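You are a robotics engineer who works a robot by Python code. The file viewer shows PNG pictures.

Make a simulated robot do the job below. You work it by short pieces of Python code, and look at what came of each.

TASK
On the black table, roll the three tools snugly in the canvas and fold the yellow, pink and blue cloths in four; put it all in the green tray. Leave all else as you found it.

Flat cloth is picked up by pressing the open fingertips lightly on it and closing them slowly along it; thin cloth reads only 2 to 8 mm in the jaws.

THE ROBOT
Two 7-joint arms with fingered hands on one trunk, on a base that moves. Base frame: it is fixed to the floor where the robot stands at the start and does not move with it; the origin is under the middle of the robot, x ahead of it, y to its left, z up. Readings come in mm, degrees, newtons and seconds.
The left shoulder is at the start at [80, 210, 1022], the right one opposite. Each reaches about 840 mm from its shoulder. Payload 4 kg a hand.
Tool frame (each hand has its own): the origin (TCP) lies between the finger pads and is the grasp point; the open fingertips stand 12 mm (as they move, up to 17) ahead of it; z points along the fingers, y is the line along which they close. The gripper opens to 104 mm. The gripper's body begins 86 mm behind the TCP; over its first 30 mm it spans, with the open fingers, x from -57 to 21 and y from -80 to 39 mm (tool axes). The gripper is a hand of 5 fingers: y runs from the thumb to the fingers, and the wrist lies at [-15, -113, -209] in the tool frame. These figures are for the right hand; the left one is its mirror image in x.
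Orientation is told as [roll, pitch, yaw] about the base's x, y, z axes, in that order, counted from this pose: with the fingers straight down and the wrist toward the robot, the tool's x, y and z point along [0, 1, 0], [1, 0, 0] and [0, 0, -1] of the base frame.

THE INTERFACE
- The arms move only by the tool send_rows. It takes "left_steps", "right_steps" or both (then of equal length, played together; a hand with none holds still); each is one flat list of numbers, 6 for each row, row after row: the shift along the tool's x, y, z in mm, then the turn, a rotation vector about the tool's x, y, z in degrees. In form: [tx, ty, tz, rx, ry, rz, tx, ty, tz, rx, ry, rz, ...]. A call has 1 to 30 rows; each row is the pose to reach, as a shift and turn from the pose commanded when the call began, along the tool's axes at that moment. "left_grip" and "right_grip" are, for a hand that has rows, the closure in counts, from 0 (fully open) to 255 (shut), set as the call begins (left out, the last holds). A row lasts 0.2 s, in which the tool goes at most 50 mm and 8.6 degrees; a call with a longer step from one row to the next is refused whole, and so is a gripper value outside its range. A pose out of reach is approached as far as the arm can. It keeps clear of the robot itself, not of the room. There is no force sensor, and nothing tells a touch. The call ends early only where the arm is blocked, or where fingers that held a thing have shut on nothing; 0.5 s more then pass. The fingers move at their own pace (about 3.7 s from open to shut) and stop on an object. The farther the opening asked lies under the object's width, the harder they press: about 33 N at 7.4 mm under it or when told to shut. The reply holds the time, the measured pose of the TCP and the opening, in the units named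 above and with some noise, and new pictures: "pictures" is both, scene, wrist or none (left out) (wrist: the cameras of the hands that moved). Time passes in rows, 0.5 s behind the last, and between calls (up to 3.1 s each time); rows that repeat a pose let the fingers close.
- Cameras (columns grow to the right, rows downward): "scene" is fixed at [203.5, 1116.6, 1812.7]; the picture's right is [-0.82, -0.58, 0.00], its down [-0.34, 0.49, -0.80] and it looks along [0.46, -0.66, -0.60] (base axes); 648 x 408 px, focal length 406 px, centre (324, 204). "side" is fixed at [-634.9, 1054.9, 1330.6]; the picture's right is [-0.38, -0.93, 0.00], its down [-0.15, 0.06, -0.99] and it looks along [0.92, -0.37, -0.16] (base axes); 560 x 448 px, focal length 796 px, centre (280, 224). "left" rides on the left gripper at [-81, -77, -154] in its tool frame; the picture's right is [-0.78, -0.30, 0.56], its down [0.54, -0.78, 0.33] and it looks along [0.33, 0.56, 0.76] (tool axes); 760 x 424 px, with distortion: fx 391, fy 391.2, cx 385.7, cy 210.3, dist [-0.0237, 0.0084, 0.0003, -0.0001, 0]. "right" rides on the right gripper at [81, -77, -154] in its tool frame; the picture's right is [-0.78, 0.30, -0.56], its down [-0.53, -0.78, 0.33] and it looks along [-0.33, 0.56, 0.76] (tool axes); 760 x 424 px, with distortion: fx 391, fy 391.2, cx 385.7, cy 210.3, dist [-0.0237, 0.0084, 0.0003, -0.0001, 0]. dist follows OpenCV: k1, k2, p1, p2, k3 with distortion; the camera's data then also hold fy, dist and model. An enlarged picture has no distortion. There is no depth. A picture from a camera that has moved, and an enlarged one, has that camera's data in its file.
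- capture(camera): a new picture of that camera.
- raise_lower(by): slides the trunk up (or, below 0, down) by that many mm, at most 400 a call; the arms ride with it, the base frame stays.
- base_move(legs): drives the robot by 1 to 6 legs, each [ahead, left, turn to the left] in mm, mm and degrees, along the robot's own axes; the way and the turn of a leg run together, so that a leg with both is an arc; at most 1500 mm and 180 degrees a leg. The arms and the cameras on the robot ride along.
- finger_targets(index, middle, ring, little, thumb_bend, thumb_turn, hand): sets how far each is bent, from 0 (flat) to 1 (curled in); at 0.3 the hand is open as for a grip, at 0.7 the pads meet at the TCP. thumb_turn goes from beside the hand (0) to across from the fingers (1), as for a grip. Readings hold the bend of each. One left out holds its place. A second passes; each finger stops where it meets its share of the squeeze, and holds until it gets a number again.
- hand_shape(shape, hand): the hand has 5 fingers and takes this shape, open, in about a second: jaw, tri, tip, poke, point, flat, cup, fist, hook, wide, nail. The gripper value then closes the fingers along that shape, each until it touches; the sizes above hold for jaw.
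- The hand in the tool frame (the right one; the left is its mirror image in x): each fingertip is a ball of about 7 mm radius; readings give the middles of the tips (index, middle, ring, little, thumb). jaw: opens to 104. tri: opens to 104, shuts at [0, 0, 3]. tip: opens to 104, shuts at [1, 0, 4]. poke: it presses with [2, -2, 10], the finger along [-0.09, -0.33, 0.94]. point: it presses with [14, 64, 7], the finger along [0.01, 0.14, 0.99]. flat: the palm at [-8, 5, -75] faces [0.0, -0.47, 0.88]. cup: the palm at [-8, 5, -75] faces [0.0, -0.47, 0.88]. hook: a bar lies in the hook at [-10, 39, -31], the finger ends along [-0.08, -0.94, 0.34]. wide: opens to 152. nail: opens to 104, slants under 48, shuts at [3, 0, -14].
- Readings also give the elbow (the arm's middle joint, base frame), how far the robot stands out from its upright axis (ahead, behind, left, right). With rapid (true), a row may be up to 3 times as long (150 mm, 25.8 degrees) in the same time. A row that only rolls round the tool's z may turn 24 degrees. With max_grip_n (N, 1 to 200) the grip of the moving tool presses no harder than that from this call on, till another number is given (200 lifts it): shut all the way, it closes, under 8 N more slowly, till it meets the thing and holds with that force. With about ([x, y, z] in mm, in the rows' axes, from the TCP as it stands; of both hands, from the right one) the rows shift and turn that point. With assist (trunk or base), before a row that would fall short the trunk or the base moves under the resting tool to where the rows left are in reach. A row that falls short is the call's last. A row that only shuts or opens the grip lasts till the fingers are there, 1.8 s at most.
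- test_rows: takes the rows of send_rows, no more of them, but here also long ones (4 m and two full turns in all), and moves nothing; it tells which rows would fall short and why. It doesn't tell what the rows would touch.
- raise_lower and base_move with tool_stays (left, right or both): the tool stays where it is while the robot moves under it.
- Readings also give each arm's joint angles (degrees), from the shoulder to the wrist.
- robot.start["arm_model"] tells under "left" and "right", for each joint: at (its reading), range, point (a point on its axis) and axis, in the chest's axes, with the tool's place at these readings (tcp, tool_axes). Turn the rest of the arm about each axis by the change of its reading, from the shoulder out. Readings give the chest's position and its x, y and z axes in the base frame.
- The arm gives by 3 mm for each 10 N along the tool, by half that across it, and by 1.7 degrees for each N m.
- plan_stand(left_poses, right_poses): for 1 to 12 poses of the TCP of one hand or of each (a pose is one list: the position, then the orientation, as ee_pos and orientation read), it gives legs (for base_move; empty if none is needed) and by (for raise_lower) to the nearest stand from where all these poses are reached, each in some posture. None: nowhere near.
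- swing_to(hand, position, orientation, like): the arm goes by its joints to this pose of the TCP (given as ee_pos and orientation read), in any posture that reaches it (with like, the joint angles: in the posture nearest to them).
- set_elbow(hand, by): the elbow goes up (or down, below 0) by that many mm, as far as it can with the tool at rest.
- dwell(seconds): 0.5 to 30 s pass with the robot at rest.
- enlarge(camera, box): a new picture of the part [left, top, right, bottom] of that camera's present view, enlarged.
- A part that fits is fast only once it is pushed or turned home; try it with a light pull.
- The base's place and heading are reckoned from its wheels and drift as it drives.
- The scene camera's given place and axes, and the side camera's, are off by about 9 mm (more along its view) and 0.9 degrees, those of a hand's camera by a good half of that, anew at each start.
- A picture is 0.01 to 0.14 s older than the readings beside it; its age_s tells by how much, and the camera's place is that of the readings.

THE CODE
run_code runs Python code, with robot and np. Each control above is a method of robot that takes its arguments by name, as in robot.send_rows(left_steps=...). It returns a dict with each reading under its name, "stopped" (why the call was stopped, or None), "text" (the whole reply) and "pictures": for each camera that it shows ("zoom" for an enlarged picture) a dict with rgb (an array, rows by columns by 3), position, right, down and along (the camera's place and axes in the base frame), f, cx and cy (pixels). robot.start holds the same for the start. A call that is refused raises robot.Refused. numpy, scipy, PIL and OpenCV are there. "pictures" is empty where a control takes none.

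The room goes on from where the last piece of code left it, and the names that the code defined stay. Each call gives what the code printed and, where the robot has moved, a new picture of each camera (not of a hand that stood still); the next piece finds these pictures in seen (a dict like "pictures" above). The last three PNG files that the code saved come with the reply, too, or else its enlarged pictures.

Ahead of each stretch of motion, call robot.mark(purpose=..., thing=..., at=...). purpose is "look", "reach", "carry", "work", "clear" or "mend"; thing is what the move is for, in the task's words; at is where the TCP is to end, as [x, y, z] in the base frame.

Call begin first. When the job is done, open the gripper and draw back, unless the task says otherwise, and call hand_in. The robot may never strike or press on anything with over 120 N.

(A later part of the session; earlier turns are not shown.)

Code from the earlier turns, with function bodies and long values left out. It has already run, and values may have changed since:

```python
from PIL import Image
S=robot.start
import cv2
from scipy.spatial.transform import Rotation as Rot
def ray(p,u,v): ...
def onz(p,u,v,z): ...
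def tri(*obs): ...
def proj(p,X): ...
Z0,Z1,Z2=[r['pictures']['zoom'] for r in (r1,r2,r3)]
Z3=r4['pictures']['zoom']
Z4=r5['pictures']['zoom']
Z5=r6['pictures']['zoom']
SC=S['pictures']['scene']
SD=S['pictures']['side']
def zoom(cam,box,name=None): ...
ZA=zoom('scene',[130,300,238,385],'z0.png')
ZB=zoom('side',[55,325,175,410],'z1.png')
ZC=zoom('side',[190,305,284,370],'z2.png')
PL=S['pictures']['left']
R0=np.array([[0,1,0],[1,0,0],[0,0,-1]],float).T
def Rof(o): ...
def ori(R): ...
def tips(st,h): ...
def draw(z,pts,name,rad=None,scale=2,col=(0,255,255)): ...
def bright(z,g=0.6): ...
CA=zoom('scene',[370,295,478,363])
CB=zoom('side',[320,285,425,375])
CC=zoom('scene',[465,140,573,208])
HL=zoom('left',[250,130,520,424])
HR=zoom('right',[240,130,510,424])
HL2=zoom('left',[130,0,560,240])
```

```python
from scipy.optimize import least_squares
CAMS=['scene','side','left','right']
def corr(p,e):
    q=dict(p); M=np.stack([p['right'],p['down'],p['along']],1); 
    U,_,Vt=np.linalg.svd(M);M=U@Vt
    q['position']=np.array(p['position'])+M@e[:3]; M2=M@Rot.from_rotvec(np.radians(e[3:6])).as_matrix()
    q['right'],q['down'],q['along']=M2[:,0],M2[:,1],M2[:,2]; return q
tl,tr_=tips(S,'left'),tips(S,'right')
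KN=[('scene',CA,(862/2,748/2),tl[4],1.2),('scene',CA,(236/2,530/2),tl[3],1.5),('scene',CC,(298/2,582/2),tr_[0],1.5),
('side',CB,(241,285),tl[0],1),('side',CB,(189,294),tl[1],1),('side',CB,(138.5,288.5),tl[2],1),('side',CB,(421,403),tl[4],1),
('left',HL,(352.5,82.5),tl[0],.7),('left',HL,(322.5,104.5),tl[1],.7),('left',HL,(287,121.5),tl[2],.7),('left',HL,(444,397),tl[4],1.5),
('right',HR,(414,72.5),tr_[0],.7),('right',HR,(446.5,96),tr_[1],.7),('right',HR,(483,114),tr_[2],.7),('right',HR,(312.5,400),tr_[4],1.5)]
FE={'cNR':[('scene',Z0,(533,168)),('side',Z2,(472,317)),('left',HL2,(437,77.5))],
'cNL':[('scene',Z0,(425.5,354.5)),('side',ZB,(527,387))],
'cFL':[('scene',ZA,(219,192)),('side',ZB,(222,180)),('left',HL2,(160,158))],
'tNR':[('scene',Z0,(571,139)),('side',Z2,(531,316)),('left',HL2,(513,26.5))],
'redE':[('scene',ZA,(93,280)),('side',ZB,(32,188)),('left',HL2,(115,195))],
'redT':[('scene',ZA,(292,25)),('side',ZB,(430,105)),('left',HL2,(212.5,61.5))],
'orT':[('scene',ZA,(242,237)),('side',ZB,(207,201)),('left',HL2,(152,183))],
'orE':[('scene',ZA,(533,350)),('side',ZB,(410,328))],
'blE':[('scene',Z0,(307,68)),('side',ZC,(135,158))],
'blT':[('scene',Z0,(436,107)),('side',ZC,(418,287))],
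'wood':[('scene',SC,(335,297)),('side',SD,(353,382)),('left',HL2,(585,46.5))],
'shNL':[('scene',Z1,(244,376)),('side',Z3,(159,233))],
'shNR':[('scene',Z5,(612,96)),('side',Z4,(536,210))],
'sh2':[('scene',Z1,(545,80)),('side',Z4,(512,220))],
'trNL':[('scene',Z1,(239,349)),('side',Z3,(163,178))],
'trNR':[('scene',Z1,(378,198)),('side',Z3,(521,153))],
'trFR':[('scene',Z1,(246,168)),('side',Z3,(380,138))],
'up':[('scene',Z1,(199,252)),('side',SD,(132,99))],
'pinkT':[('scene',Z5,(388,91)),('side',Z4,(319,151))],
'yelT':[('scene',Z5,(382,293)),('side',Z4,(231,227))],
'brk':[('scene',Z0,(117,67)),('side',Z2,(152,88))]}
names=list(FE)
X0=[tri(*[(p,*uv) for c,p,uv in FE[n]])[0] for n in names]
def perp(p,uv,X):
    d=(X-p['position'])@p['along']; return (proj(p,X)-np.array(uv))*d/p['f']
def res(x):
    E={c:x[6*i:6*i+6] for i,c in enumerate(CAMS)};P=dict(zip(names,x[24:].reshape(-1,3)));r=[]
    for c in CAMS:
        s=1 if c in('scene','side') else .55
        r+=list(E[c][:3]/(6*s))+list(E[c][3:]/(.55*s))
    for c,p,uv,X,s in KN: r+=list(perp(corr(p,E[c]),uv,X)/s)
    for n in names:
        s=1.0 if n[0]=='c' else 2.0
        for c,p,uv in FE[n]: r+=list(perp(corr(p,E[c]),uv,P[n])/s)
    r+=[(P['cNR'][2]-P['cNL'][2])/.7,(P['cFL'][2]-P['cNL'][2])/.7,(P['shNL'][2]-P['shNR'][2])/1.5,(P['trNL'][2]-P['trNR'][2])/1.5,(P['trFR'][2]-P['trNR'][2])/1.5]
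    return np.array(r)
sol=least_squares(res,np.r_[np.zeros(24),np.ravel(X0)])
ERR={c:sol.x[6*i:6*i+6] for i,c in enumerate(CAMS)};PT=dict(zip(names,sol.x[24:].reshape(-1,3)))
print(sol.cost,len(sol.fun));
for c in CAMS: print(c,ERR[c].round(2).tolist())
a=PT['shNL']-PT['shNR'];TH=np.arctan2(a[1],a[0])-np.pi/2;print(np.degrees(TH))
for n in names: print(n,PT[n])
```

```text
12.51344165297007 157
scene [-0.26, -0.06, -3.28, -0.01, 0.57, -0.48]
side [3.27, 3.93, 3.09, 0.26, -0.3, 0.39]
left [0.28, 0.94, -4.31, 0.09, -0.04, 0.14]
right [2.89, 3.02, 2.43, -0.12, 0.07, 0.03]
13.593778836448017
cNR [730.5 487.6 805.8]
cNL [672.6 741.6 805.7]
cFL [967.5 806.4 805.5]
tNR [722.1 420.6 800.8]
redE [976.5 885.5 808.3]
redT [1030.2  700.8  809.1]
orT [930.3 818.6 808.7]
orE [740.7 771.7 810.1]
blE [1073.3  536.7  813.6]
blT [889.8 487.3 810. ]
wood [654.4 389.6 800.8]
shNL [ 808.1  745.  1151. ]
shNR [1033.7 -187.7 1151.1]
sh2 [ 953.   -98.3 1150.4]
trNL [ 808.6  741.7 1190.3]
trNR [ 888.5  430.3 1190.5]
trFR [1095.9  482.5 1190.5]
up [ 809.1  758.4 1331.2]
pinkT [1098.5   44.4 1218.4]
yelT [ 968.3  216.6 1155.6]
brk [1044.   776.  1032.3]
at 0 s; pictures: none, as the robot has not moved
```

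```python
TH=np.radians(13.6);TO=np.array([722.,420.6,801.])
RT=Rot.from_euler('z',TH).as_matrix()
def toT(X): return (np.array(X,float)-TO)@RT
def toB(p): return TO+np.array(p,float)@RT.T
for n in names: print(n,toT(PT[n]))
SCc=corr(SC,ERR['scene'])
for n,uv in [('wood chamfer',(383,263)),('wood edge2',(403,205)),('red shelf L',(403,209)),('red shelf R',(504,232))]:
    print(n,toT(onz(SCc,*uv,801)))
for n,uv in [('shelf2 R',(533,149)),('shelf2 farL',(362,99)),('shelf farR',(312,102))]:
    print(n,toT(onz(SCc,*uv,1151)))
Lc=corr(HL2,ERR['left']);print('far left',toT(onz(Lc,27,297,801)),'far edge',toT(onz(Lc,250,2,801)),toT(onz(Lc,100,200,801)), 'baseboard',toT(onz(Lc,585,268,0)),toT(onz(Lc,440,420,0)),'leg',toT(onz(Lc,722,382,0)))
AM=S['arm_model']
def fk(h,q):
    m=AM[h];R=np.eye(3);t=np.zeros(3);P=[];A=[]
    for i in range(7):
        p=np.array(m['point'][i]);a=np.array(m['axis'][i]);a=a/np.linalg.norm(a)
        P.append(R@p+t);A.append(R@a)
        Ri=Rot.from_rotvec(a*np.radians(q[i]-m['at'][i])).as_matrix()
        t=R@(p-Ri@p)+t;R=R@Ri
    return R@np.array(m['tcp'])+t,R@np.array(m['tool_axes']).T,np.array(P),np.array(A)
def ik(h,p,R,q0,wel=None,iters=60):
    m=AM[h];lo,hi=np.array(m['range']).T
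    def f(q):
        t,Rq,P,A=fk(h,q);return np.r_[t-p,200*Rot.from_matrix(Rq@R.T).as_rotvec(),0.02*(q-q0)]
    s=least_squares(f,np.clip(q0,lo+2.1,hi-2.1),bounds=(lo+2,hi-2),max_nfev=iters)
    return s.x,np.linalg.norm(s.fun[:6])
print(fk('left',AM['left']['at'])[:2])
```

```text
cNR [24.  63.1  4.8]
cNL [ 27.5 323.6   4.7]
cFL [329.3 317.2   4.5]
tNR [ 0.1 -0.  -0.2]
redE [356.7 392.    7.3]
redT [365.5 199.9   8.1]
orT [296.1 337.8   7.7]
orE [100.7 336.8   9.1]
blE [368.8  30.2  12.6]
blT [178.7  25.4   9. ]
wood [-73.  -14.2  -0.2]
shNL [160. 295. 350.]
shNR [ 159.9 -664.5  350.1]
sh2 [ 102.5 -558.7  349.4]
trNL [159.6 291.7 389.3]
trNR [164.1 -29.8 389.5]
trFR [377.9 -27.7 389.5]
up [164.1 307.9 530.2]
pinkT [ 277.5 -454.2  417.4]
yelT [ 191.4 -256.2  354.6]
brk [396.5 269.8 231.3]
wood chamfer [-175.7 -223.7    0. ]
wood edge2 [-166.6 -584.9    0. ]
red shelf L [-172.6 -557.8    0. ]
red shelf R [-565.7 -561.9    0. ]
shelf2 R [-565.6 -585.6  350. ]
shelf2 farL [  94.4 -771.9  350. ]
shelf farR [ 274.5 -660.9  350. ]
far left [394.1 581.    0. ] far edge [407.8 124.6   0. ] [399.7 421.5   0. ] baseboard [ 402.5   48.8 -801. ] [ 393.8  485.3 -801. ] leg [  29.5   37.5 -801. ]
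(array([336.3, 504.8, -52.3]), array([[ 0.,  1.,  0.],
       [ 1., -0.,  0.],
       [ 0.,  0., -1.]]))
at 0 s; pictures: none, as the robot has not moved
```

```python
qL=np.array(AM['left']['at']);print(fk('right',qL)[0],fk('right',qL)[2][3])
def HR_(h,yaw=0,pitch=0,tilt=0):
    # table-frame hand rotation. yaw>0: turned inward; pitch>0: fingers point forward; tilt>0: wrist leans outward
    s=1 if h=='right' else -1
    return Rot.from_euler('z',s*yaw,degrees=True).as_matrix()@Rot.from_euler('y',-pitch,degrees=True).as_matrix()@Rot.from_euler('x',s*tilt,degrees=True).as_matrix()@R0
print(HR_('right',0,30,0)[:,2],HR_('right',0,0,20)[:,2],HR_('right',30,0,0)[:,1])
def sols(h,p,R,stand,zs):
    pc=np.array(p,float)-np.array([stand[0],stand[1],zs]);out=[]
    m=AM[h];lo,hi=np.array(m['range']).T
    for q3 in range(-100,41,20):
        def f(x):
            q=np.insert(x,2,q3);t,Rq,P,A=fk(h,q);return np.r_[t-pc,200*Rot.from_matrix(Rq@R.T).as_rotvec()]
        best=None
        for x0 in ([40,50,80,86,-60,0],):
            s=least_squares(f,x0,bounds=(np.delete(lo,2),np.delete(hi,2)),max_nfev=40)
            if np.linalg.norm(s.fun)<1:
                q=np.insert(s.x,2,q3);P=fk(h,q)[2];out.append((q,min((q-lo).min(),(hi-q).min()),P[3]+[stand[0],stand[1],zs],P[5]+[stand[0],stand[1],zs]))
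    return out
stand=(-370,193)
for zs in (320,):
  for n,h,p,R in [('red','left',(361,305,12),HR_('left',0,8)),('blue','right',(280,28,12),HR_('right',90)),('orange','left',(190,337,12),HR_('left',90)),('edge','right',(35,100,10),HR_('right',20)),('back60','right',(100,150,30),HR_('right',0,-60,15)),('fwd40','right',(100,150,30),HR_('right',0,40,15)),('tray','right',(280,130,370),HR_('right',0,30,0))]:
    print(n)
    for q,mg,e,w in sols(h,p,R,stand,zs): print('  ',q.round(0),round(mg),e.round(0),w.round(0))
```

```text
[ 336.3 -507.8  -53.8] [  31.7 -498.6  -76.2]
[ 0.5  0.  -0.9] [ 0.   0.3 -0.9] [0.9 0.5 0. ]
red
   [  15.   80. -100.   48.   54.  -42.   53.] 44 [-11. 499. 275.] [219. 320. 203.]
   [ 15.  71. -80.  48.  40. -49.  45.] 46 [-24. 496. 223.] [219. 320. 203.]
   [ 12.  64. -60.  48.  27. -54.  36.] 46 [-37. 475. 179.] [219. 320. 203.]
   [  7.  58. -40.  48.  14. -56.  27.] 46 [-49. 443. 148.] [219. 320. 203.]
   [ -1.  54. -20.  48.   3. -57.  19.] 46 [-59. 405. 130.] [219. 320. 203.]
   [ -9.  53.   0.  48.  -8. -57.  11.] 46 [-67. 366. 124.] [219. 320. 203.]
   [-17.  54.  20.  48. -18. -56.   3.] 46 [-72. 326. 130.] [219. 320. 203.]
   [-25.  58.  40.  48. -29. -53.  -5.] 46 [-74. 287. 147.] [219. 320. 203.]
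blue
   [   8.   81. -100.    3.  136.  -85. -100.] 1 [ -1. -80. 275.] [295. -85. 221.]
   [  8.  80. -80.   3. 116. -86. -99.] 1 [ -2. -79. 266.] [295. -85. 221.]
   [  8.  80. -60.   3.  96. -86. -99.] 1 [ -3. -76. 257.] [295. -85. 221.]
   [  8.  79. -40.   3.  76. -87. -99.] 1 [ -4. -69. 249.] [295. -85. 221.]
   [   7.   79.  -20.    3.   57.  -87. -100.] 1 [ -4. -61. 245.] [295. -85. 221.]
   [   7.   79.    0.    3.   37.  -88. -100.] 1 [ -3. -51. 243.] [295. -85. 221.]
   [   6.   79.   20.    3.   17.  -88. -100.] 1 [ -2. -42. 245.] [295. -85. 221.]
   [   6.   79.   40.    3.   -3.  -88. -101.] 1 [  0. -34. 249.] [295. -85. 221.]
orange
   [  34.   82. -100.   57.  126.  -66.  -79.] 38 [-56. 585. 285.] [205. 451. 221.]
   [ 34.  72. -80.  57. 105. -76. -74.] 39 [-68. 577. 224.] [205. 451. 221.]
   [ 30.  62. -60.  57.  86. -86. -73.] 29 [-75. 549. 173.] [205. 451. 221.]
   [ 24.  56. -40.  57.  70. -94. -75.] 21 [-78. 510. 139.] [205. 451. 221.]
   [  15.   52.  -20.   57.   54. -101.  -78.] 14 [-78. 467. 120.] [205. 451. 221.]
   [   6.   50.    0.   57.   39. -107.  -84.] 8 [-74. 423. 114.] [205. 451. 221.]
   [  -4.   52.   20.   57.   23. -111.  -91.] 4 [-69. 380. 120.] [205. 451. 221.]
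   [ -13.   56.   40.   57.    5. -113.  -99.] 2 [-61. 337. 139.] [205. 451. 221.]
edge
   [  54.   56. -100.  122.   28.  -76.   50.] 25 [-159. -232.  155.] [-67.  47. 219.]
   [ 54.  21. -80. 122.  13. -88.  17.] 25 [-245. -114.   39.] [-67.  47. 219.]
   [ 39.  10. -60. 122.   7. -90.   6.] 25 [-268.  -60.   23.] [-67.  47. 219.]
   [ 22.   7. -40. 122.   5. -91.   1.] 24 [-275.  -38.   20.] [-67.  47. 219.]
   [  3.   6. -20. 122.   3. -91.  -1.] 24 [-279.  -25.   20.] [-67.  47. 219.]
   [-16.   6.   0. 122.   2. -91.  -3.] 24 [-282.  -15.   19.] [-67.  47. 219.]
   [-35.   6.  20. 122.   1. -91.  -5.] 24 [-285.   -5.   20.] [-67.  47. 219.]
   [-54.   7.  40. 122.  -0. -91.  -7.] 24 [-289.    7.   20.] [-67.  47. 219.]
back60
   [  14.   83. -100.   51.  114.  -89.   46.] 26 [  -7. -111.  289.] [215.  81. 227.]
   [ 14.  74. -80.  51.  94. -98.  48.] 17 [ -18. -109.  234.] [215.  81. 227.]
   [  11.   66.  -60.   51.   75. -107.   47.] 8 [-31. -87. 187.] [215.  81. 227.]
   [   5.   59.  -40.   51.   56. -114.   44.] 1 [-44. -54. 154.] [215.  81. 227.]
fwd40
   [ 22. -19. -40. 114. -19. -21.  19.] 33 [-399.   11.   40.] [-114.   81.  109.]
   [ -5. -14. -20. 114. -32. -25.  39.] 33 [-382.  -33.   34.] [-114.   81.  109.]
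   [-29. -13.   0. 114. -37. -28.  49.] 33 [-368.  -61.   32.] [-114.   81.  109.]
   [-54. -14.  20. 114. -41. -32.  58.] 33 [-351.  -88.   34.] [-114.   81.  109.]
   [-81. -19.  40. 114. -45. -38.  69.] 26 [-322. -125.   40.] [-114.   81.  109.]
tray
   [ 25. 113. -80.  81.  53. -70.  66.] 11 [ -48. -152.  436.] [ 77. 115. 494.]
   [ 18.  96. -60.  81.  34. -82.  52.] 28 [ -13. -128.  342.] [ 77. 115. 494.]
   [  7.  83. -40.  81.  16. -90.  37.] 25 [  0. -69. 269.] [ 77. 115. 494.]
   [ -6.  76. -20.  81.  -2. -91.  22.] 24 [ -6.   4. 228.] [ 77. 115. 494.]
   [-20.  73.   0.  81. -18. -89.   8.] 26 [-27.  78. 215.] [ 77. 115. 494.]
   [-34.  76.  20.  81. -34. -83.  -4.] 32 [-58. 147. 228.] [ 77. 115. 494.]
   [-47.  83.  40.  81. -49. -73. -16.] 41 [-100.  207.  270.] [ 77. 115. 494.]
at 0 s; pictures: none, as the robot has not moved
```

```python
from scipy.interpolate import PchipInterpolator
from scipy.spatial.transform import Slerp
ST=dict(S);CMD={};LOG=[]
def sync(hs=('left','right')):
    for h in hs: CMD[h]=(np.array(ST[h+'_ee_pos'],float),Rof(ST[h+'_orientation']))
sync()
def upd(r):
    global ST
    ST={**ST,**{k:v for k,v in r.items()}};LOG.append({k:v for k,v in r.items() if k not in('pictures','text')})
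    if r.get('stopped'): print('STOPPED',r['stopped'])
    return r
def cur(h): return toT(CMD[h][0]),RT.T@CMD[h][1]
def meas(h): return toT(ST[h+'_ee_pos']),RT.T@Rof(ST[h+'_orientation'])
def tipsT(h): return toT(tips(ST,h))
def show(hs=('left','right')):
    for h in hs:
        p,R=meas(h);pc,Rc=cur(h)
        print(h,'t',ST['t'],'pos',p,'err',p-pc,'rot err',np.degrees(Rot.from_matrix(R@Rc.T).as_rotvec()),'open',ST[h+'_opening'],'elbow',toT(ST[h+'_elbow']).round(0),'q',np.round(ST[h+'_joint angles']))
def timed(h,wps,v,w):
    p,R=cur(h);P=[p];Rs=[R];T=[0.]
    for wp in wps:
        p2=np.array(wp[0],float);R2=Rs[-1] if len(wp)<2 or wp[1] is None else wp[1];vv=wp[2] if len(wp)>2 else v
        a=np.degrees(Rot.from_matrix(R2@Rs[-1].T).magnitude())
        T.append(T[-1]+max(np.linalg.norm(p2-P[-1])/vv,a/w,0.05));P.append(p2);Rs.append(R2)
    return np.array(T),np.array(P),Rot.from_matrix(Rs)
def sample(tp,N,lin=False):
    T,P,Rs=tp;t=np.linspace(0,T[-1],N+1)[1:];t[-1]=T[-1]
    pos=np.stack([np.interp(t,T,P[:,i]) for i in range(3)],1) if lin or len(T)<3 else PchipInterpolator(T,P)(t)
    return list(zip(pos,Slerp(T,Rs)(t).as_matrix()))
def rows(h,poses):
    p0,Rc=CMD[h];o=[]
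    for p,R in poses: o+=list(Rc.T@(toB(p)-p0))+list(np.degrees(Rot.from_matrix(Rc.T@RT@R).as_rotvec()))
    return [float(x) for x in o]
def play(seq,grip={},test=False,**kw):
    N=len(next(iter(seq.values())));r=None
    for i in range(0,N,30):
        a={h+'_steps':rows(h,s[i:i+30]) for h,s in seq.items()}
        if test: print(robot.test_rows(**a)['text']);continue
        if i==0: a.update({h+'_grip':int(round(g)) for h,g in grip.items()})
        r=upd(robot.send_rows(**a,**kw))
        if r['stopped']: print(r['text'][:600]);sync(seq.keys());raise RuntimeError('stopped')
        for h,s in seq.items():
            p,R=s[i:i+30][-1];CMD[h]=(toB(p),RT@R)
    return r
def go(left=None,right=None,v=35,w=7.5,grip={},hold=0,N=None,lin=False,test=False,**kw):
    tp={h:timed(h,x,v,w) for h,x in(('left',left),('right',right)) if x is not None}
    N=N or int(np.ceil(max(t[0][-1] for t in tp.values())))
    while True:
        seq={h:sample(t,N,lin) for h,t in tp.items()}
        if all(np.linalg.norm(np.diff([cur(h)[0]]+[p for p,R in s],axis=0),axis=1).max()<49 for h,s in seq.items()): break
        N+=1
    for h in seq: seq[h]+= [seq[h][-1]]*hold
    return play(seq,grip,test,**kw)
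def mark(purpose,thing,p): robot.mark(purpose=purpose,thing=thing,at=[float(x) for x in toB(p)])
STAND=np.array([-345.,193.,0])
mark('reach','orange tool',(190,337,12))
go(left=[(toT([365,150,945]),RT.T@HR_('left',90))])
show()
b=toB(STAND)[:2];print(b)
x0,y0,h0=ST['robot x, y, heading']
l1=np.array([0,200.]);d=b-l1-np.array([x0,y0]);a=TH-np.radians(h0)
# an arc: the way is given along the robot's own axes while it turns
A=np.array([[np.sin(a),-(1-np.cos(a))],[1-np.cos(a),np.sin(a)]])/a
l2=np.linalg.solve(A,d);print(l2)
r=upd(robot.base_move(legs=[[0,200,0],[float(l2[0]),float(l2[1]),float(np.degrees(a))]]));sync();print(r['text']);show()
print(toT(list(ST['robot x, y, heading'][:2])+[0]))
```

```text
left t 3.7 pos [-411.6 -179.6  143.9] err [-0.9 -0.5 -0.1] rot err [0.2 0.1 0. ] open 103.8 elbow [-458.  151.  175.] q [ 54.  83. -53. 106. 116. -96. -30.]
right t 3.7 pos [-531.2 -588.2  160.3] err [ 0.2  0.1 -0.2] rot err [0.  0.1 0. ] open 103.6 elbow [-515. -320.  285.] q [ -40.  105.   51.  128.  -88. -111.  -87.]
[341.3 527.1]
[379.  285.3]
t: 7.9
left_ee_pos: [651.9, 753.8, 946.1]
left_orientation: [0.0, 0.2, -75.9]
left_opening: 103.8
left_shape: jaw
left_bend: [0.3, 0.3, 0.3, 0.3, 0.3, 0.97]
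left_fingertips: [[-5.5, 58.0, 3.1], [11.1, 59.4, 3.9], [27.8, 60.2, -0.7], [43.0, 56.9, -19.3], [0.4, -58.9, 2.3]]
left_joint angles: [54.1, 83.4, -53.1, 106.1, 116.1, -96.5, -30.3]
left_elbow: [458.0, 1026.0, 976.0]
right_ee_pos: [736.0, 336.1, 961.7]
right_orientation: [0.0, 0.0, 14.0]
right_opening: 103.6
right_shape: jaw
right_bend: [0.3, 0.3, 0.3, 0.3, 0.3, 0.97]
right_fingertips: [[5.7, 58.4, 3.0], [-10.7, 59.0, 4.0], [-28.1, 58.8, -0.4], [-43.1, 57.0, -18.4], [0.2, -59.2, 2.5]]
right_joint angles: [-39.3, 104.8, 50.8, 128.4, -88.3, -111.2, -86.9]
right_elbow: [627.0, 582.0, 1087.0]
trunk travel left (down, up): [-398.0, 442.0]
robot x, y, heading: [334.7, 522.4, 13.9]
stands out: [430.0, 270.0, 540.0, 340.0]
chest position: [337.7, 522.2, 1022.4]
chest axes: [[0.9698, 0.2439, -0.0016], [-0.2439, 0.9698, -0.0001], [0.0015, 0.0005, 1.0]]
left t 7.9 pos [ 10.2 340.3 145.1] err [0. 0. 0.] rot err [0. 0. 0.] open 103.8 elbow [-114.  651.  175.] q [ 54.  83. -53. 106. 116. -96. -30.]
right t 7.9 pos [ -6.3 -85.4 160.7] err [0. 0. 0.] rot err [0. 0. 0.] open 103.6 elbow [-54. 179. 286.] q [ -39.  105.   51.  128.  -88. -111.  -87.]
[-352.5  190.  -801. ]
at 8 s; pictures: scene, right, left, side
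```

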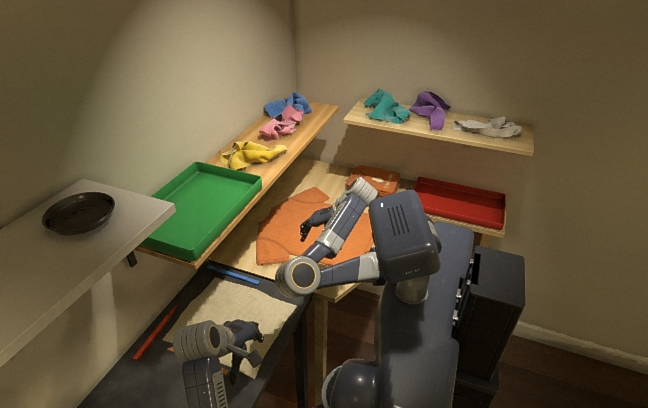

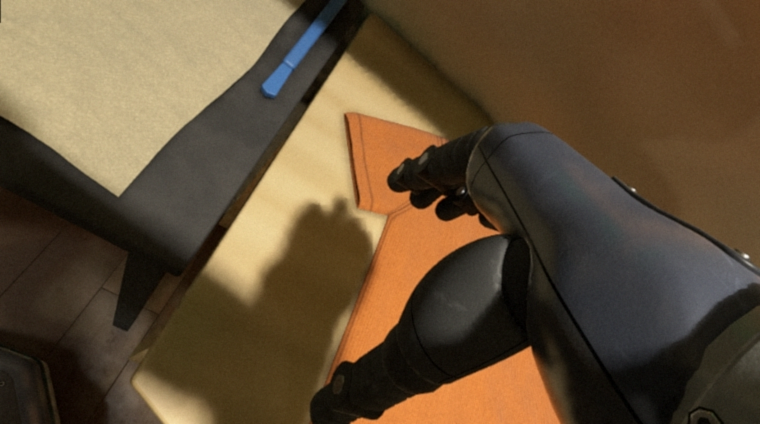

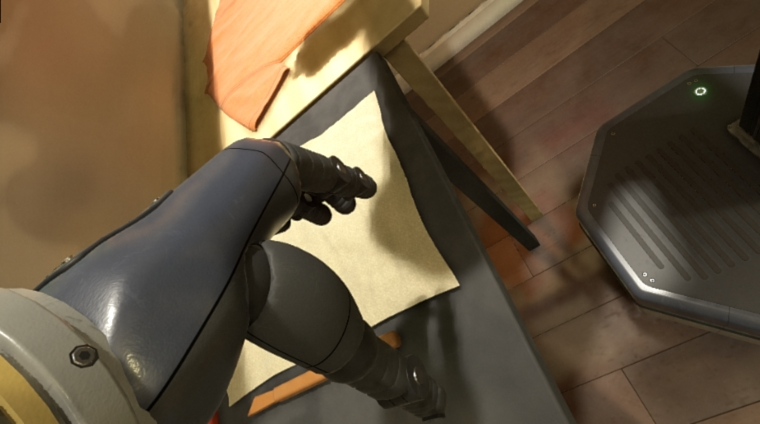

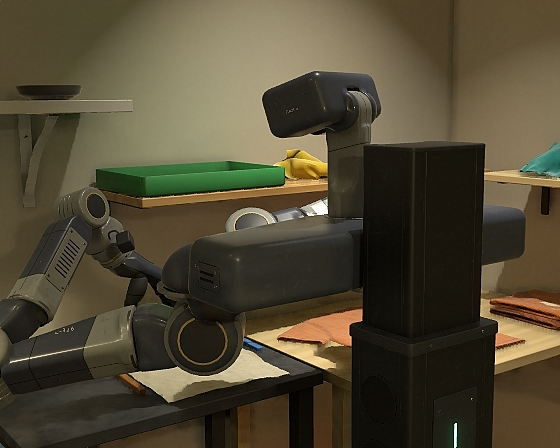

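```python
S1=dict(ST)
A1=zoom('left',[200,20,520,424]);A2=zoom('right',[60,0,420,340]);A3=zoom('scene',[190,190,350,390])
draw(bright(A1,.8),[PT[n] for n in names],'z0.png');draw(bright(A2,.8),[PT[n] for n in names],'z1.png');draw(bright(corr(A3,ERR['scene'])),list(tips(ST,'left'))+list(tips(ST,'right')),'z2.png',7,scale=3)
print([ (proj(corr(A3,ERR['scene']),X)*3).round(0).tolist() for X in list(tips(ST,'left'))+list(tips(ST,'right'))])
```

```text
[[946.0, 904.0], [912.0, 890.0], [875.0, 868.0], [834.0, 835.0], [786.0, 1150.0], [1193.0, 296.0], [1205.0, 277.0], [1218.0, 251.0], [1232.0, 208.0], [1412.0, 346.0]]
at 8 s; pictures: z0.png, z1.png, z2.png
```

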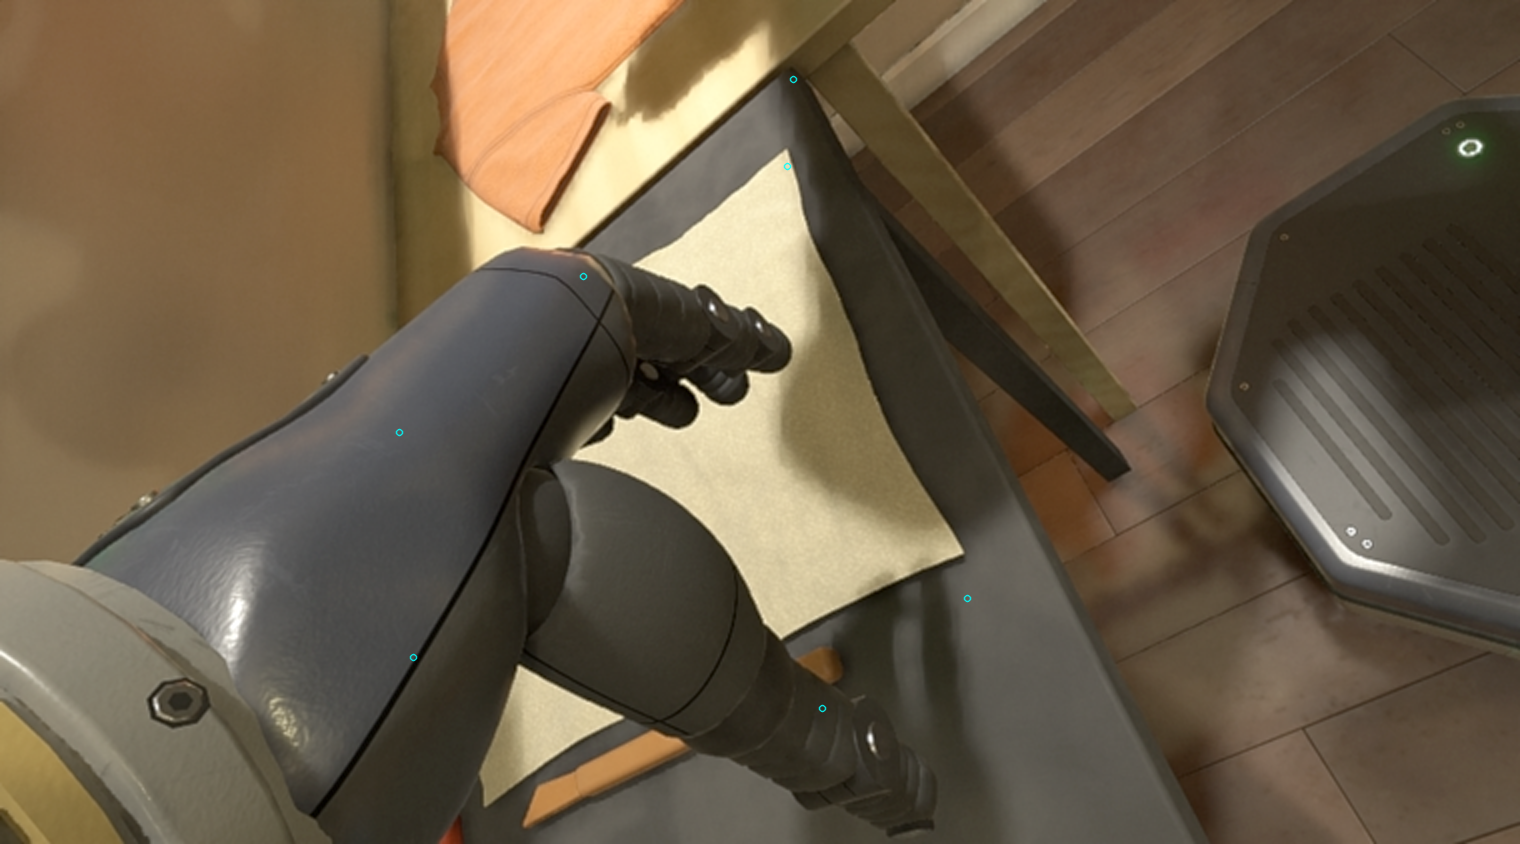

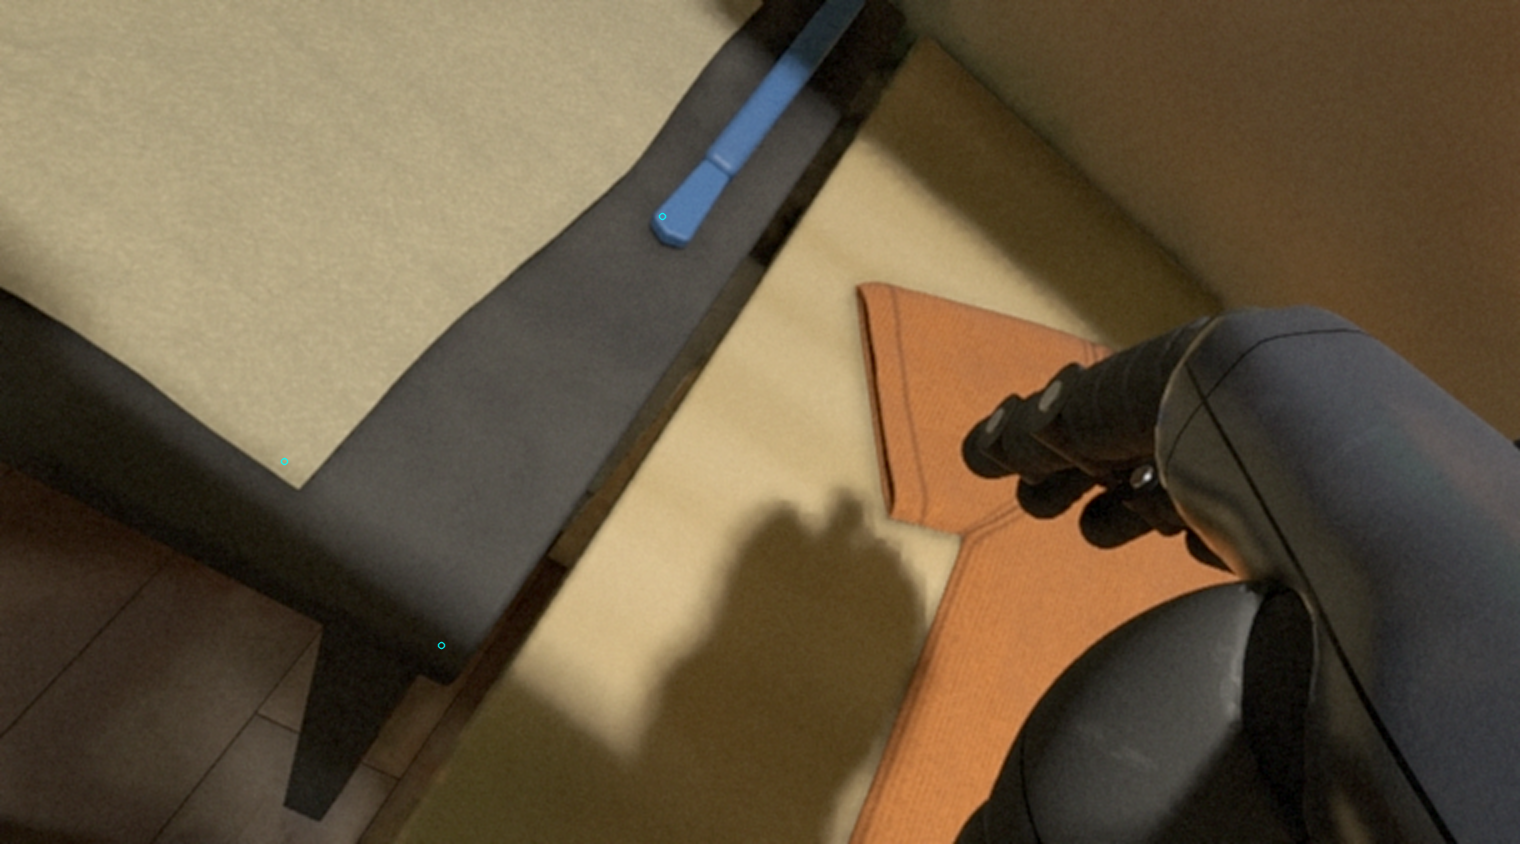

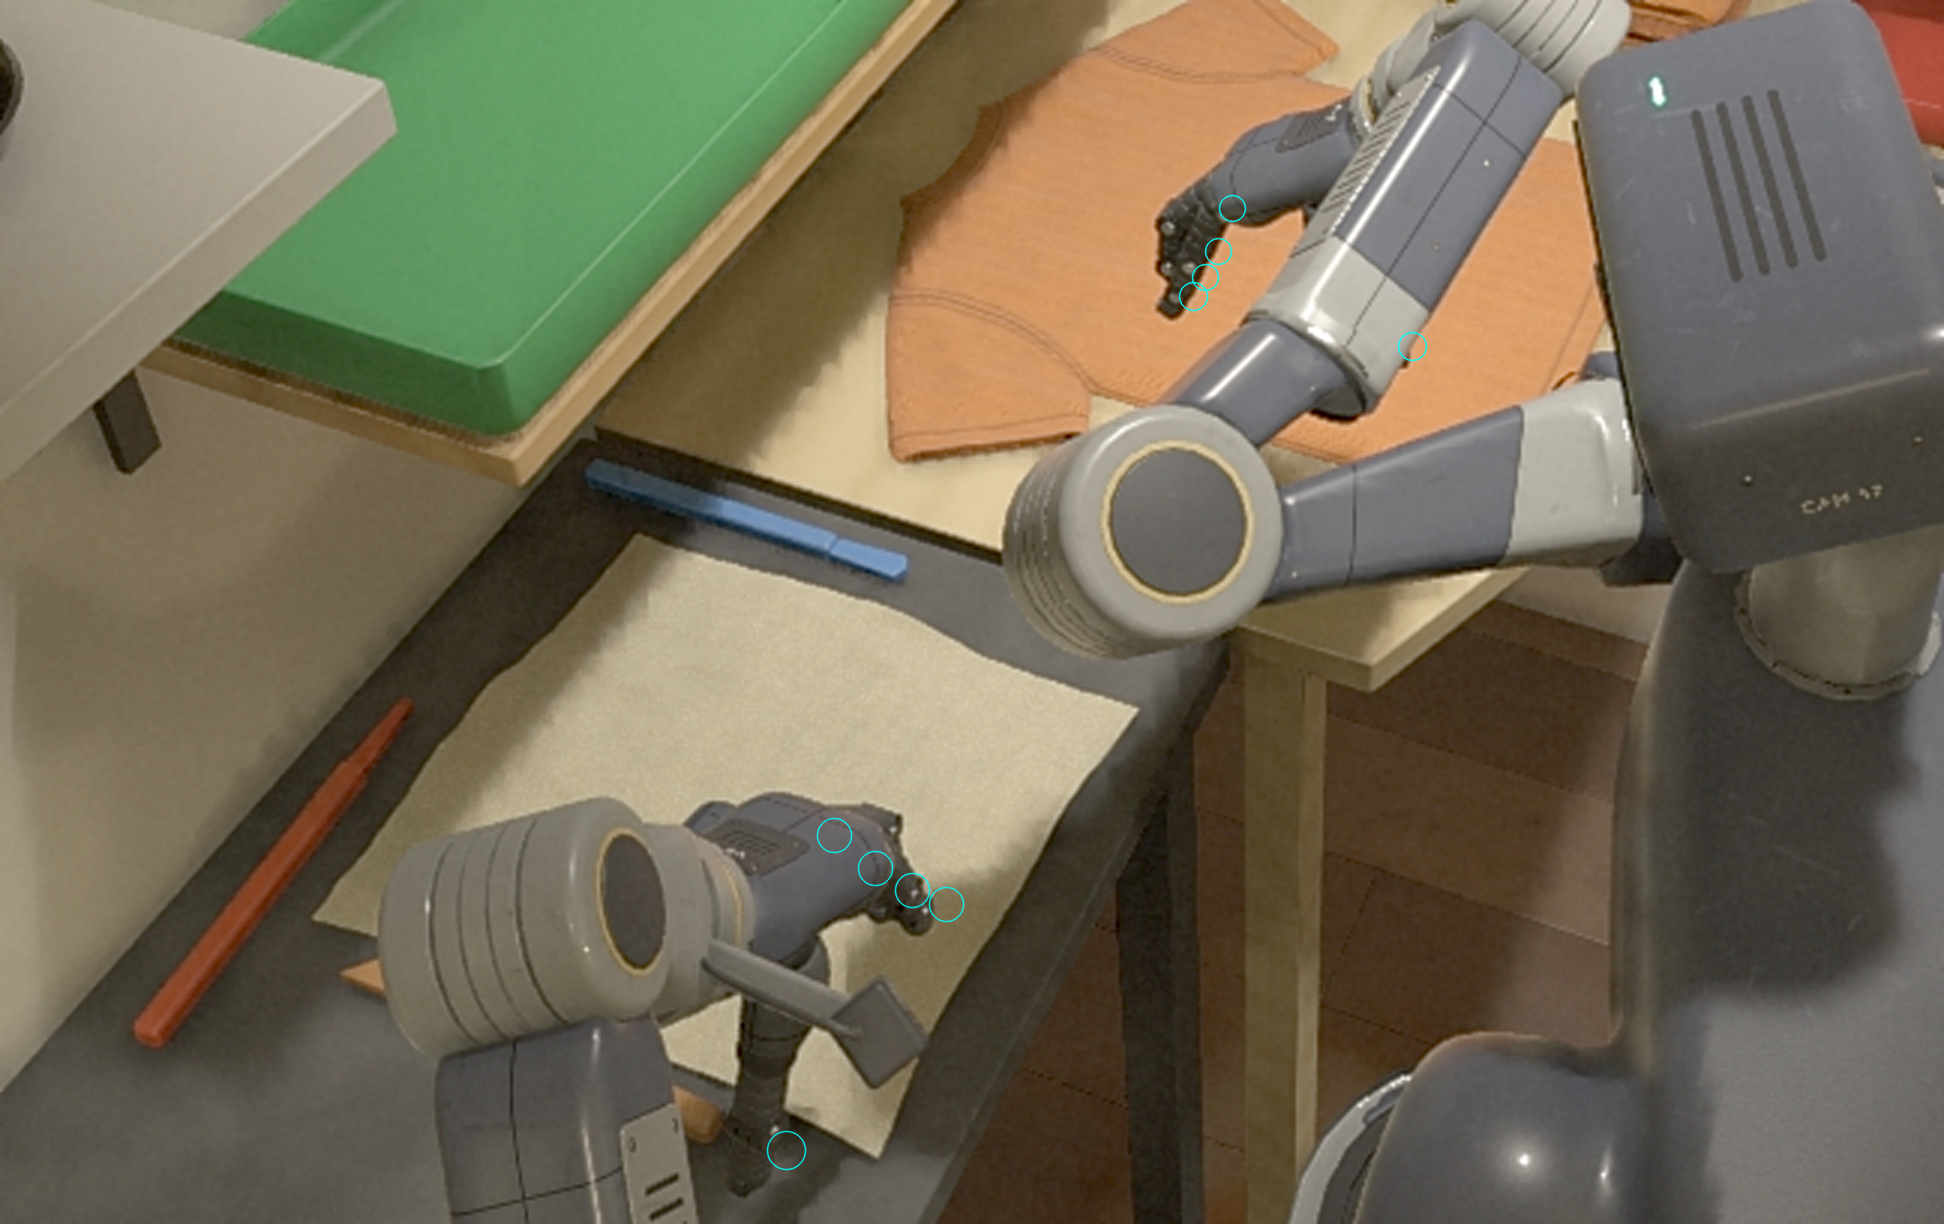

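```python
C1=np.array(list(S1['robot x, y, heading'][:2])+[0])
def drift(X,d): return Rot.from_euler('z',d[2],degrees=True).apply(np.array(X)-C1)+C1+[d[0],d[1],0]
def driftcam(p,d):
    q=dict(p);Rz=Rot.from_euler('z',d[2],degrees=True);q['position']=drift(p['position'],d)
    for k in('right','down','along'): q[k]=Rz.apply(p[k])
    return q
tl1,tr1=tips(S1,'left'),tips(S1,'right')
KN1=[('scene',A3,(917/3,918/3),tl1[0],1.5),('scene',A3,(748/3,1172/3),tl1[4],1.5),('scene',A3,(1170/3,304/3),tr1[0],1.5)]
FE1={'cNR':[('left',A1,(393.5,74.5)),('right',A2,(149.5,245))],'cNL':[('left',A1,(482,276.5))],'cFL':[('left',A1,(243,403))],'orT':[('left',A1,(262,413.5))],'blT':[('right',A2,(334,115))]}
def res2(x):
    d=x[-3:];r=list(res(x[:-3]));E={c:x[6*i:6*i+6] for i,c in enumerate(CAMS)};P=dict(zip(names,x[24:-3].reshape(-1,3)))
    r+=[d[0]/15,d[1]/15,d[2]/1.5]
    for c,p,uv,X,s in KN1: r+=list(perp(corr(p,E[c]),uv,drift(X,d))/s)
    for n in FE1:
        for c,p,uv in FE1[n]: r+=list(perp(driftcam(corr(p,E[c]),d),uv,P[n])/(0.7 if n[0]=='c' else 2))
    return np.array(r)
sol2=least_squares(res2,np.r_[sol.x,0,0,0])
ERR={c:sol2.x[6*i:6*i+6] for i,c in enumerate(CAMS)};PT=dict(zip(names,sol2.x[24:-3].reshape(-1,3)));D1=sol2.x[-3:]
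cov=np.linalg.inv(sol2.jac.T@sol2.jac);sd=np.sqrt(np.diag(cov))
print(sol2.cost,D1.round(2).tolist(),'sd cNR',sd[24:27])
for c in CAMS: print(c,ERR[c].round(2).tolist())
a=PT['shNL']-PT['shNR'];THw=np.arctan2(a[1],a[0])-np.pi/2;print(np.degrees(THw))
for n in names: print(n,PT[n],toT(PT[n]))
```

```text
18.744028923601295 [2.98, 13.24, -0.01] sd cNR [1.4 1.1 1.1]
scene [-1.21, 2.66, -0.39, 0.05, 0.63, -0.58]
side [1.59, 2.17, 5.52, 0.14, -0.22, 0.25]
left [-0.14, -0.09, -7.46, -0.17, 0.15, 0.31]
right [2.93, 2.74, 2.5, -0.21, 0.06, -0.05]
13.681546584792757
cNR [730.9 486.5 803.9] [24.1 62.   2.9]
cNL [672.7 740.2 803.9] [ 27.2 322.3   2.9]
cFL [965.4 804.9 803.6] [326.9 316.3   2.6]
tNR [721.7 419.4 799.4] [-0.6 -1.1 -1.6]
redE [974.6 884.1 806.5] [354.5 391.1   5.5]
redT [1029.   699.6  806.9] [364.  199.    5.9]
orT [928.7 817.3 807.1] [294.2 337.    6.1]
orE [739.6 770.6 808.8] [ 99.4 336.    7.8]
blE [1072.3  535.5  811.5] [367.5  29.3  10.5]
blT [888.  487.6 809.9] [177.1  26.1   8.9]
wood [654.1 388.4 799.5] [-73.6 -15.4  -1.5]
shNL [ 806.8  744.8 1149.3] [158.6 295.1 348.3]
shNR [1033.8 -188.  1149.5] [ 160.  -664.9  348.5]
sh2 [ 952.7  -98.1 1149.2] [ 102.3 -558.4  348.2]
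trNL [ 807.5  741.5 1188.2] [158.6 291.7 387.2]
trNR [ 888.   430.3 1188.3] [163.6 -29.6 387.3]
trFR [1094.7  482.5 1188.2] [376.8 -27.5 387.2]
up [ 808.1  758.5 1328.8] [163.1 308.2 527.8]
pinkT [1098.3   44.5 1216.5] [ 277.3 -454.1  415.5]
yelT [ 967.7  216.8 1153.9] [ 190.9 -255.9  352.9]
brk [1042.8  775.1 1029.8] [395.2 269.2 228.8]
at 8 s; pictures: none, as the robot has not moved
```

```python
TW=np.array([722.,419.5,800.]);RW=Rot.from_euler('z',13.6,degrees=True).as_matrix()
def setdrift(d):
    global TO,RT,DR
    DR=np.array(d,float);Rz=Rot.from_euler('z',d[2],degrees=True).as_matrix()
    TO=Rz.T@(TW-C1-[d[0],d[1],0])+C1;RT=Rz.T@RW
setdrift(D1)
def camT(p,name):
    q=corr(p,ERR[name]);o,R=(TW,RW) if name in('scene','side') else (TO,RT)
    q['position']=(q['position']-o)@R
    for k in('right','down','along'): q[k]=q[k]@R
    return q
def Z(cam,box,name=None,g=None,scale=2):
    z=camT(zoom(cam,box),cam)
    if name: draw(bright(z,g or .8),[],name,scale=scale)
    return z
BASE={'scene':camT(SC,'scene'),'side':camT(SD,'side')}
def box_for(cam,lo,hi):
    c=BASE[cam] if cam in BASE else camT(robot.capture(camera=cam)['pictures'][cam],cam)
    uv=np.array([proj(c,(a,b,z)) for a in(lo[0],hi[0]) for b in(lo[1],hi[1]) for z in(lo[2],hi[2])])
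    H,W=c['rgb'].shape[:2]
    return [max(0,uv[:,0].min()),max(0,uv[:,1].min()),min(W,uv[:,0].max()),min(H,uv[:,1].max())]
def look(cam,lo,hi,name=None,g=None,scale=2): return Z(cam,box_for(cam,lo,hi),name,g,scale)
def projN(p,X):
    d=X-p['position'];z=d@p['along'];x=d@p['right']/z;y=d@p['down']/z
    if p.get('dist') is not None:
        k1,k2,p1,p2,k3=p['dist'];r2=x*x+y*y;f=1+k1*r2+k2*r2*r2;x,y=x*f,y*f
    u,v=p['cx']+p['f']*x,p['cy']+p.get('fy',p['f'])*y
    return np.where(z>1,u,-1e4),np.where(z>1,v,-1e4)
def top(c,z=3,ur=(-20,420),vr=(-20,600),s=2.5,name=None,g=.8,grid=50,pts=[]):
    U,V=np.meshgrid(np.arange(ur[1],ur[0],-1/s),np.arange(vr[1],vr[0],-1/s),indexing='ij')
    x,y=projN(c,np.stack([U,V,np.full_like(U,z)],-1))
    im=cv2.remap(bright(c,g)['rgb'],(x-.5).astype(np.float32),(y-.5).astype(np.float32),cv2.INTER_CUBIC)
    if grid:
        ov=im.copy()
        for u in range(int(np.ceil(ur[0]/grid))*grid,int(ur[1]),grid):
            r=int(round((ur[1]-u)*s));cv2.line(ov,(0,r),(im.shape[1],r),(0,255,255),1);cv2.putText(im,str(u),(2,r-3),0,.5,(255,255,255),1,cv2.LINE_AA);cv2.putText(ov,str(u),(2,r-3),0,.5,(255,255,255),1,cv2.LINE_AA)
        for v in range(int(np.ceil(vr[0]/grid))*grid,int(vr[1]),grid):
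            r=int(round((vr[1]-v)*s));cv2.line(ov,(r,0),(r,im.shape[0]),(0,255,255),1);cv2.putText(im,str(v),(r+2,14),0,.5,(255,255,255),1,cv2.LINE_AA);cv2.putText(ov,str(v),(r+2,14),0,.5,(255,255,255),1,cv2.LINE_AA)
        im=cv2.addWeighted(im,.7,ov,.3,0)
    for p in pts: cv2.circle(im,(int((vr[1]-p[1])*s),int((ur[1]-p[0])*s)),4,(255,0,255),1,cv2.LINE_AA)
    if name: Image.fromarray(im).save(name)
    return im
top(camT(Z0,'scene'),z=11,vr=(-20,440),s=3,name='z0.png',g=.6)
top(camT(A2,'right'),z=11,ur=(0,420),vr=(-40,200),s=3,name='z1.png',g=.6)
top(camT(A1,'left'),z=11,ur=(-20,400),vr=(20,420),s=3,name='z2.png',g=.8)
show()
```

```text
left t 7.9 pos [ 16.5 353.5 146.1] err [0. 0. 0.] rot err [0. 0. 0.] open 103.8 elbow [-108.  664.  176.] q [ 54.  83. -53. 106. 116. -96. -30.]
right t 7.9 pos [ -0.  -72.2 161.7] err [0. 0. 0.] rot err [0. 0. 0.] open 103.6 elbow [-48. 192. 287.] q [ -39.  105.   51.  128.  -88. -111.  -87.]
at 8 s; pictures: z0.png, z1.png, z2.png
```

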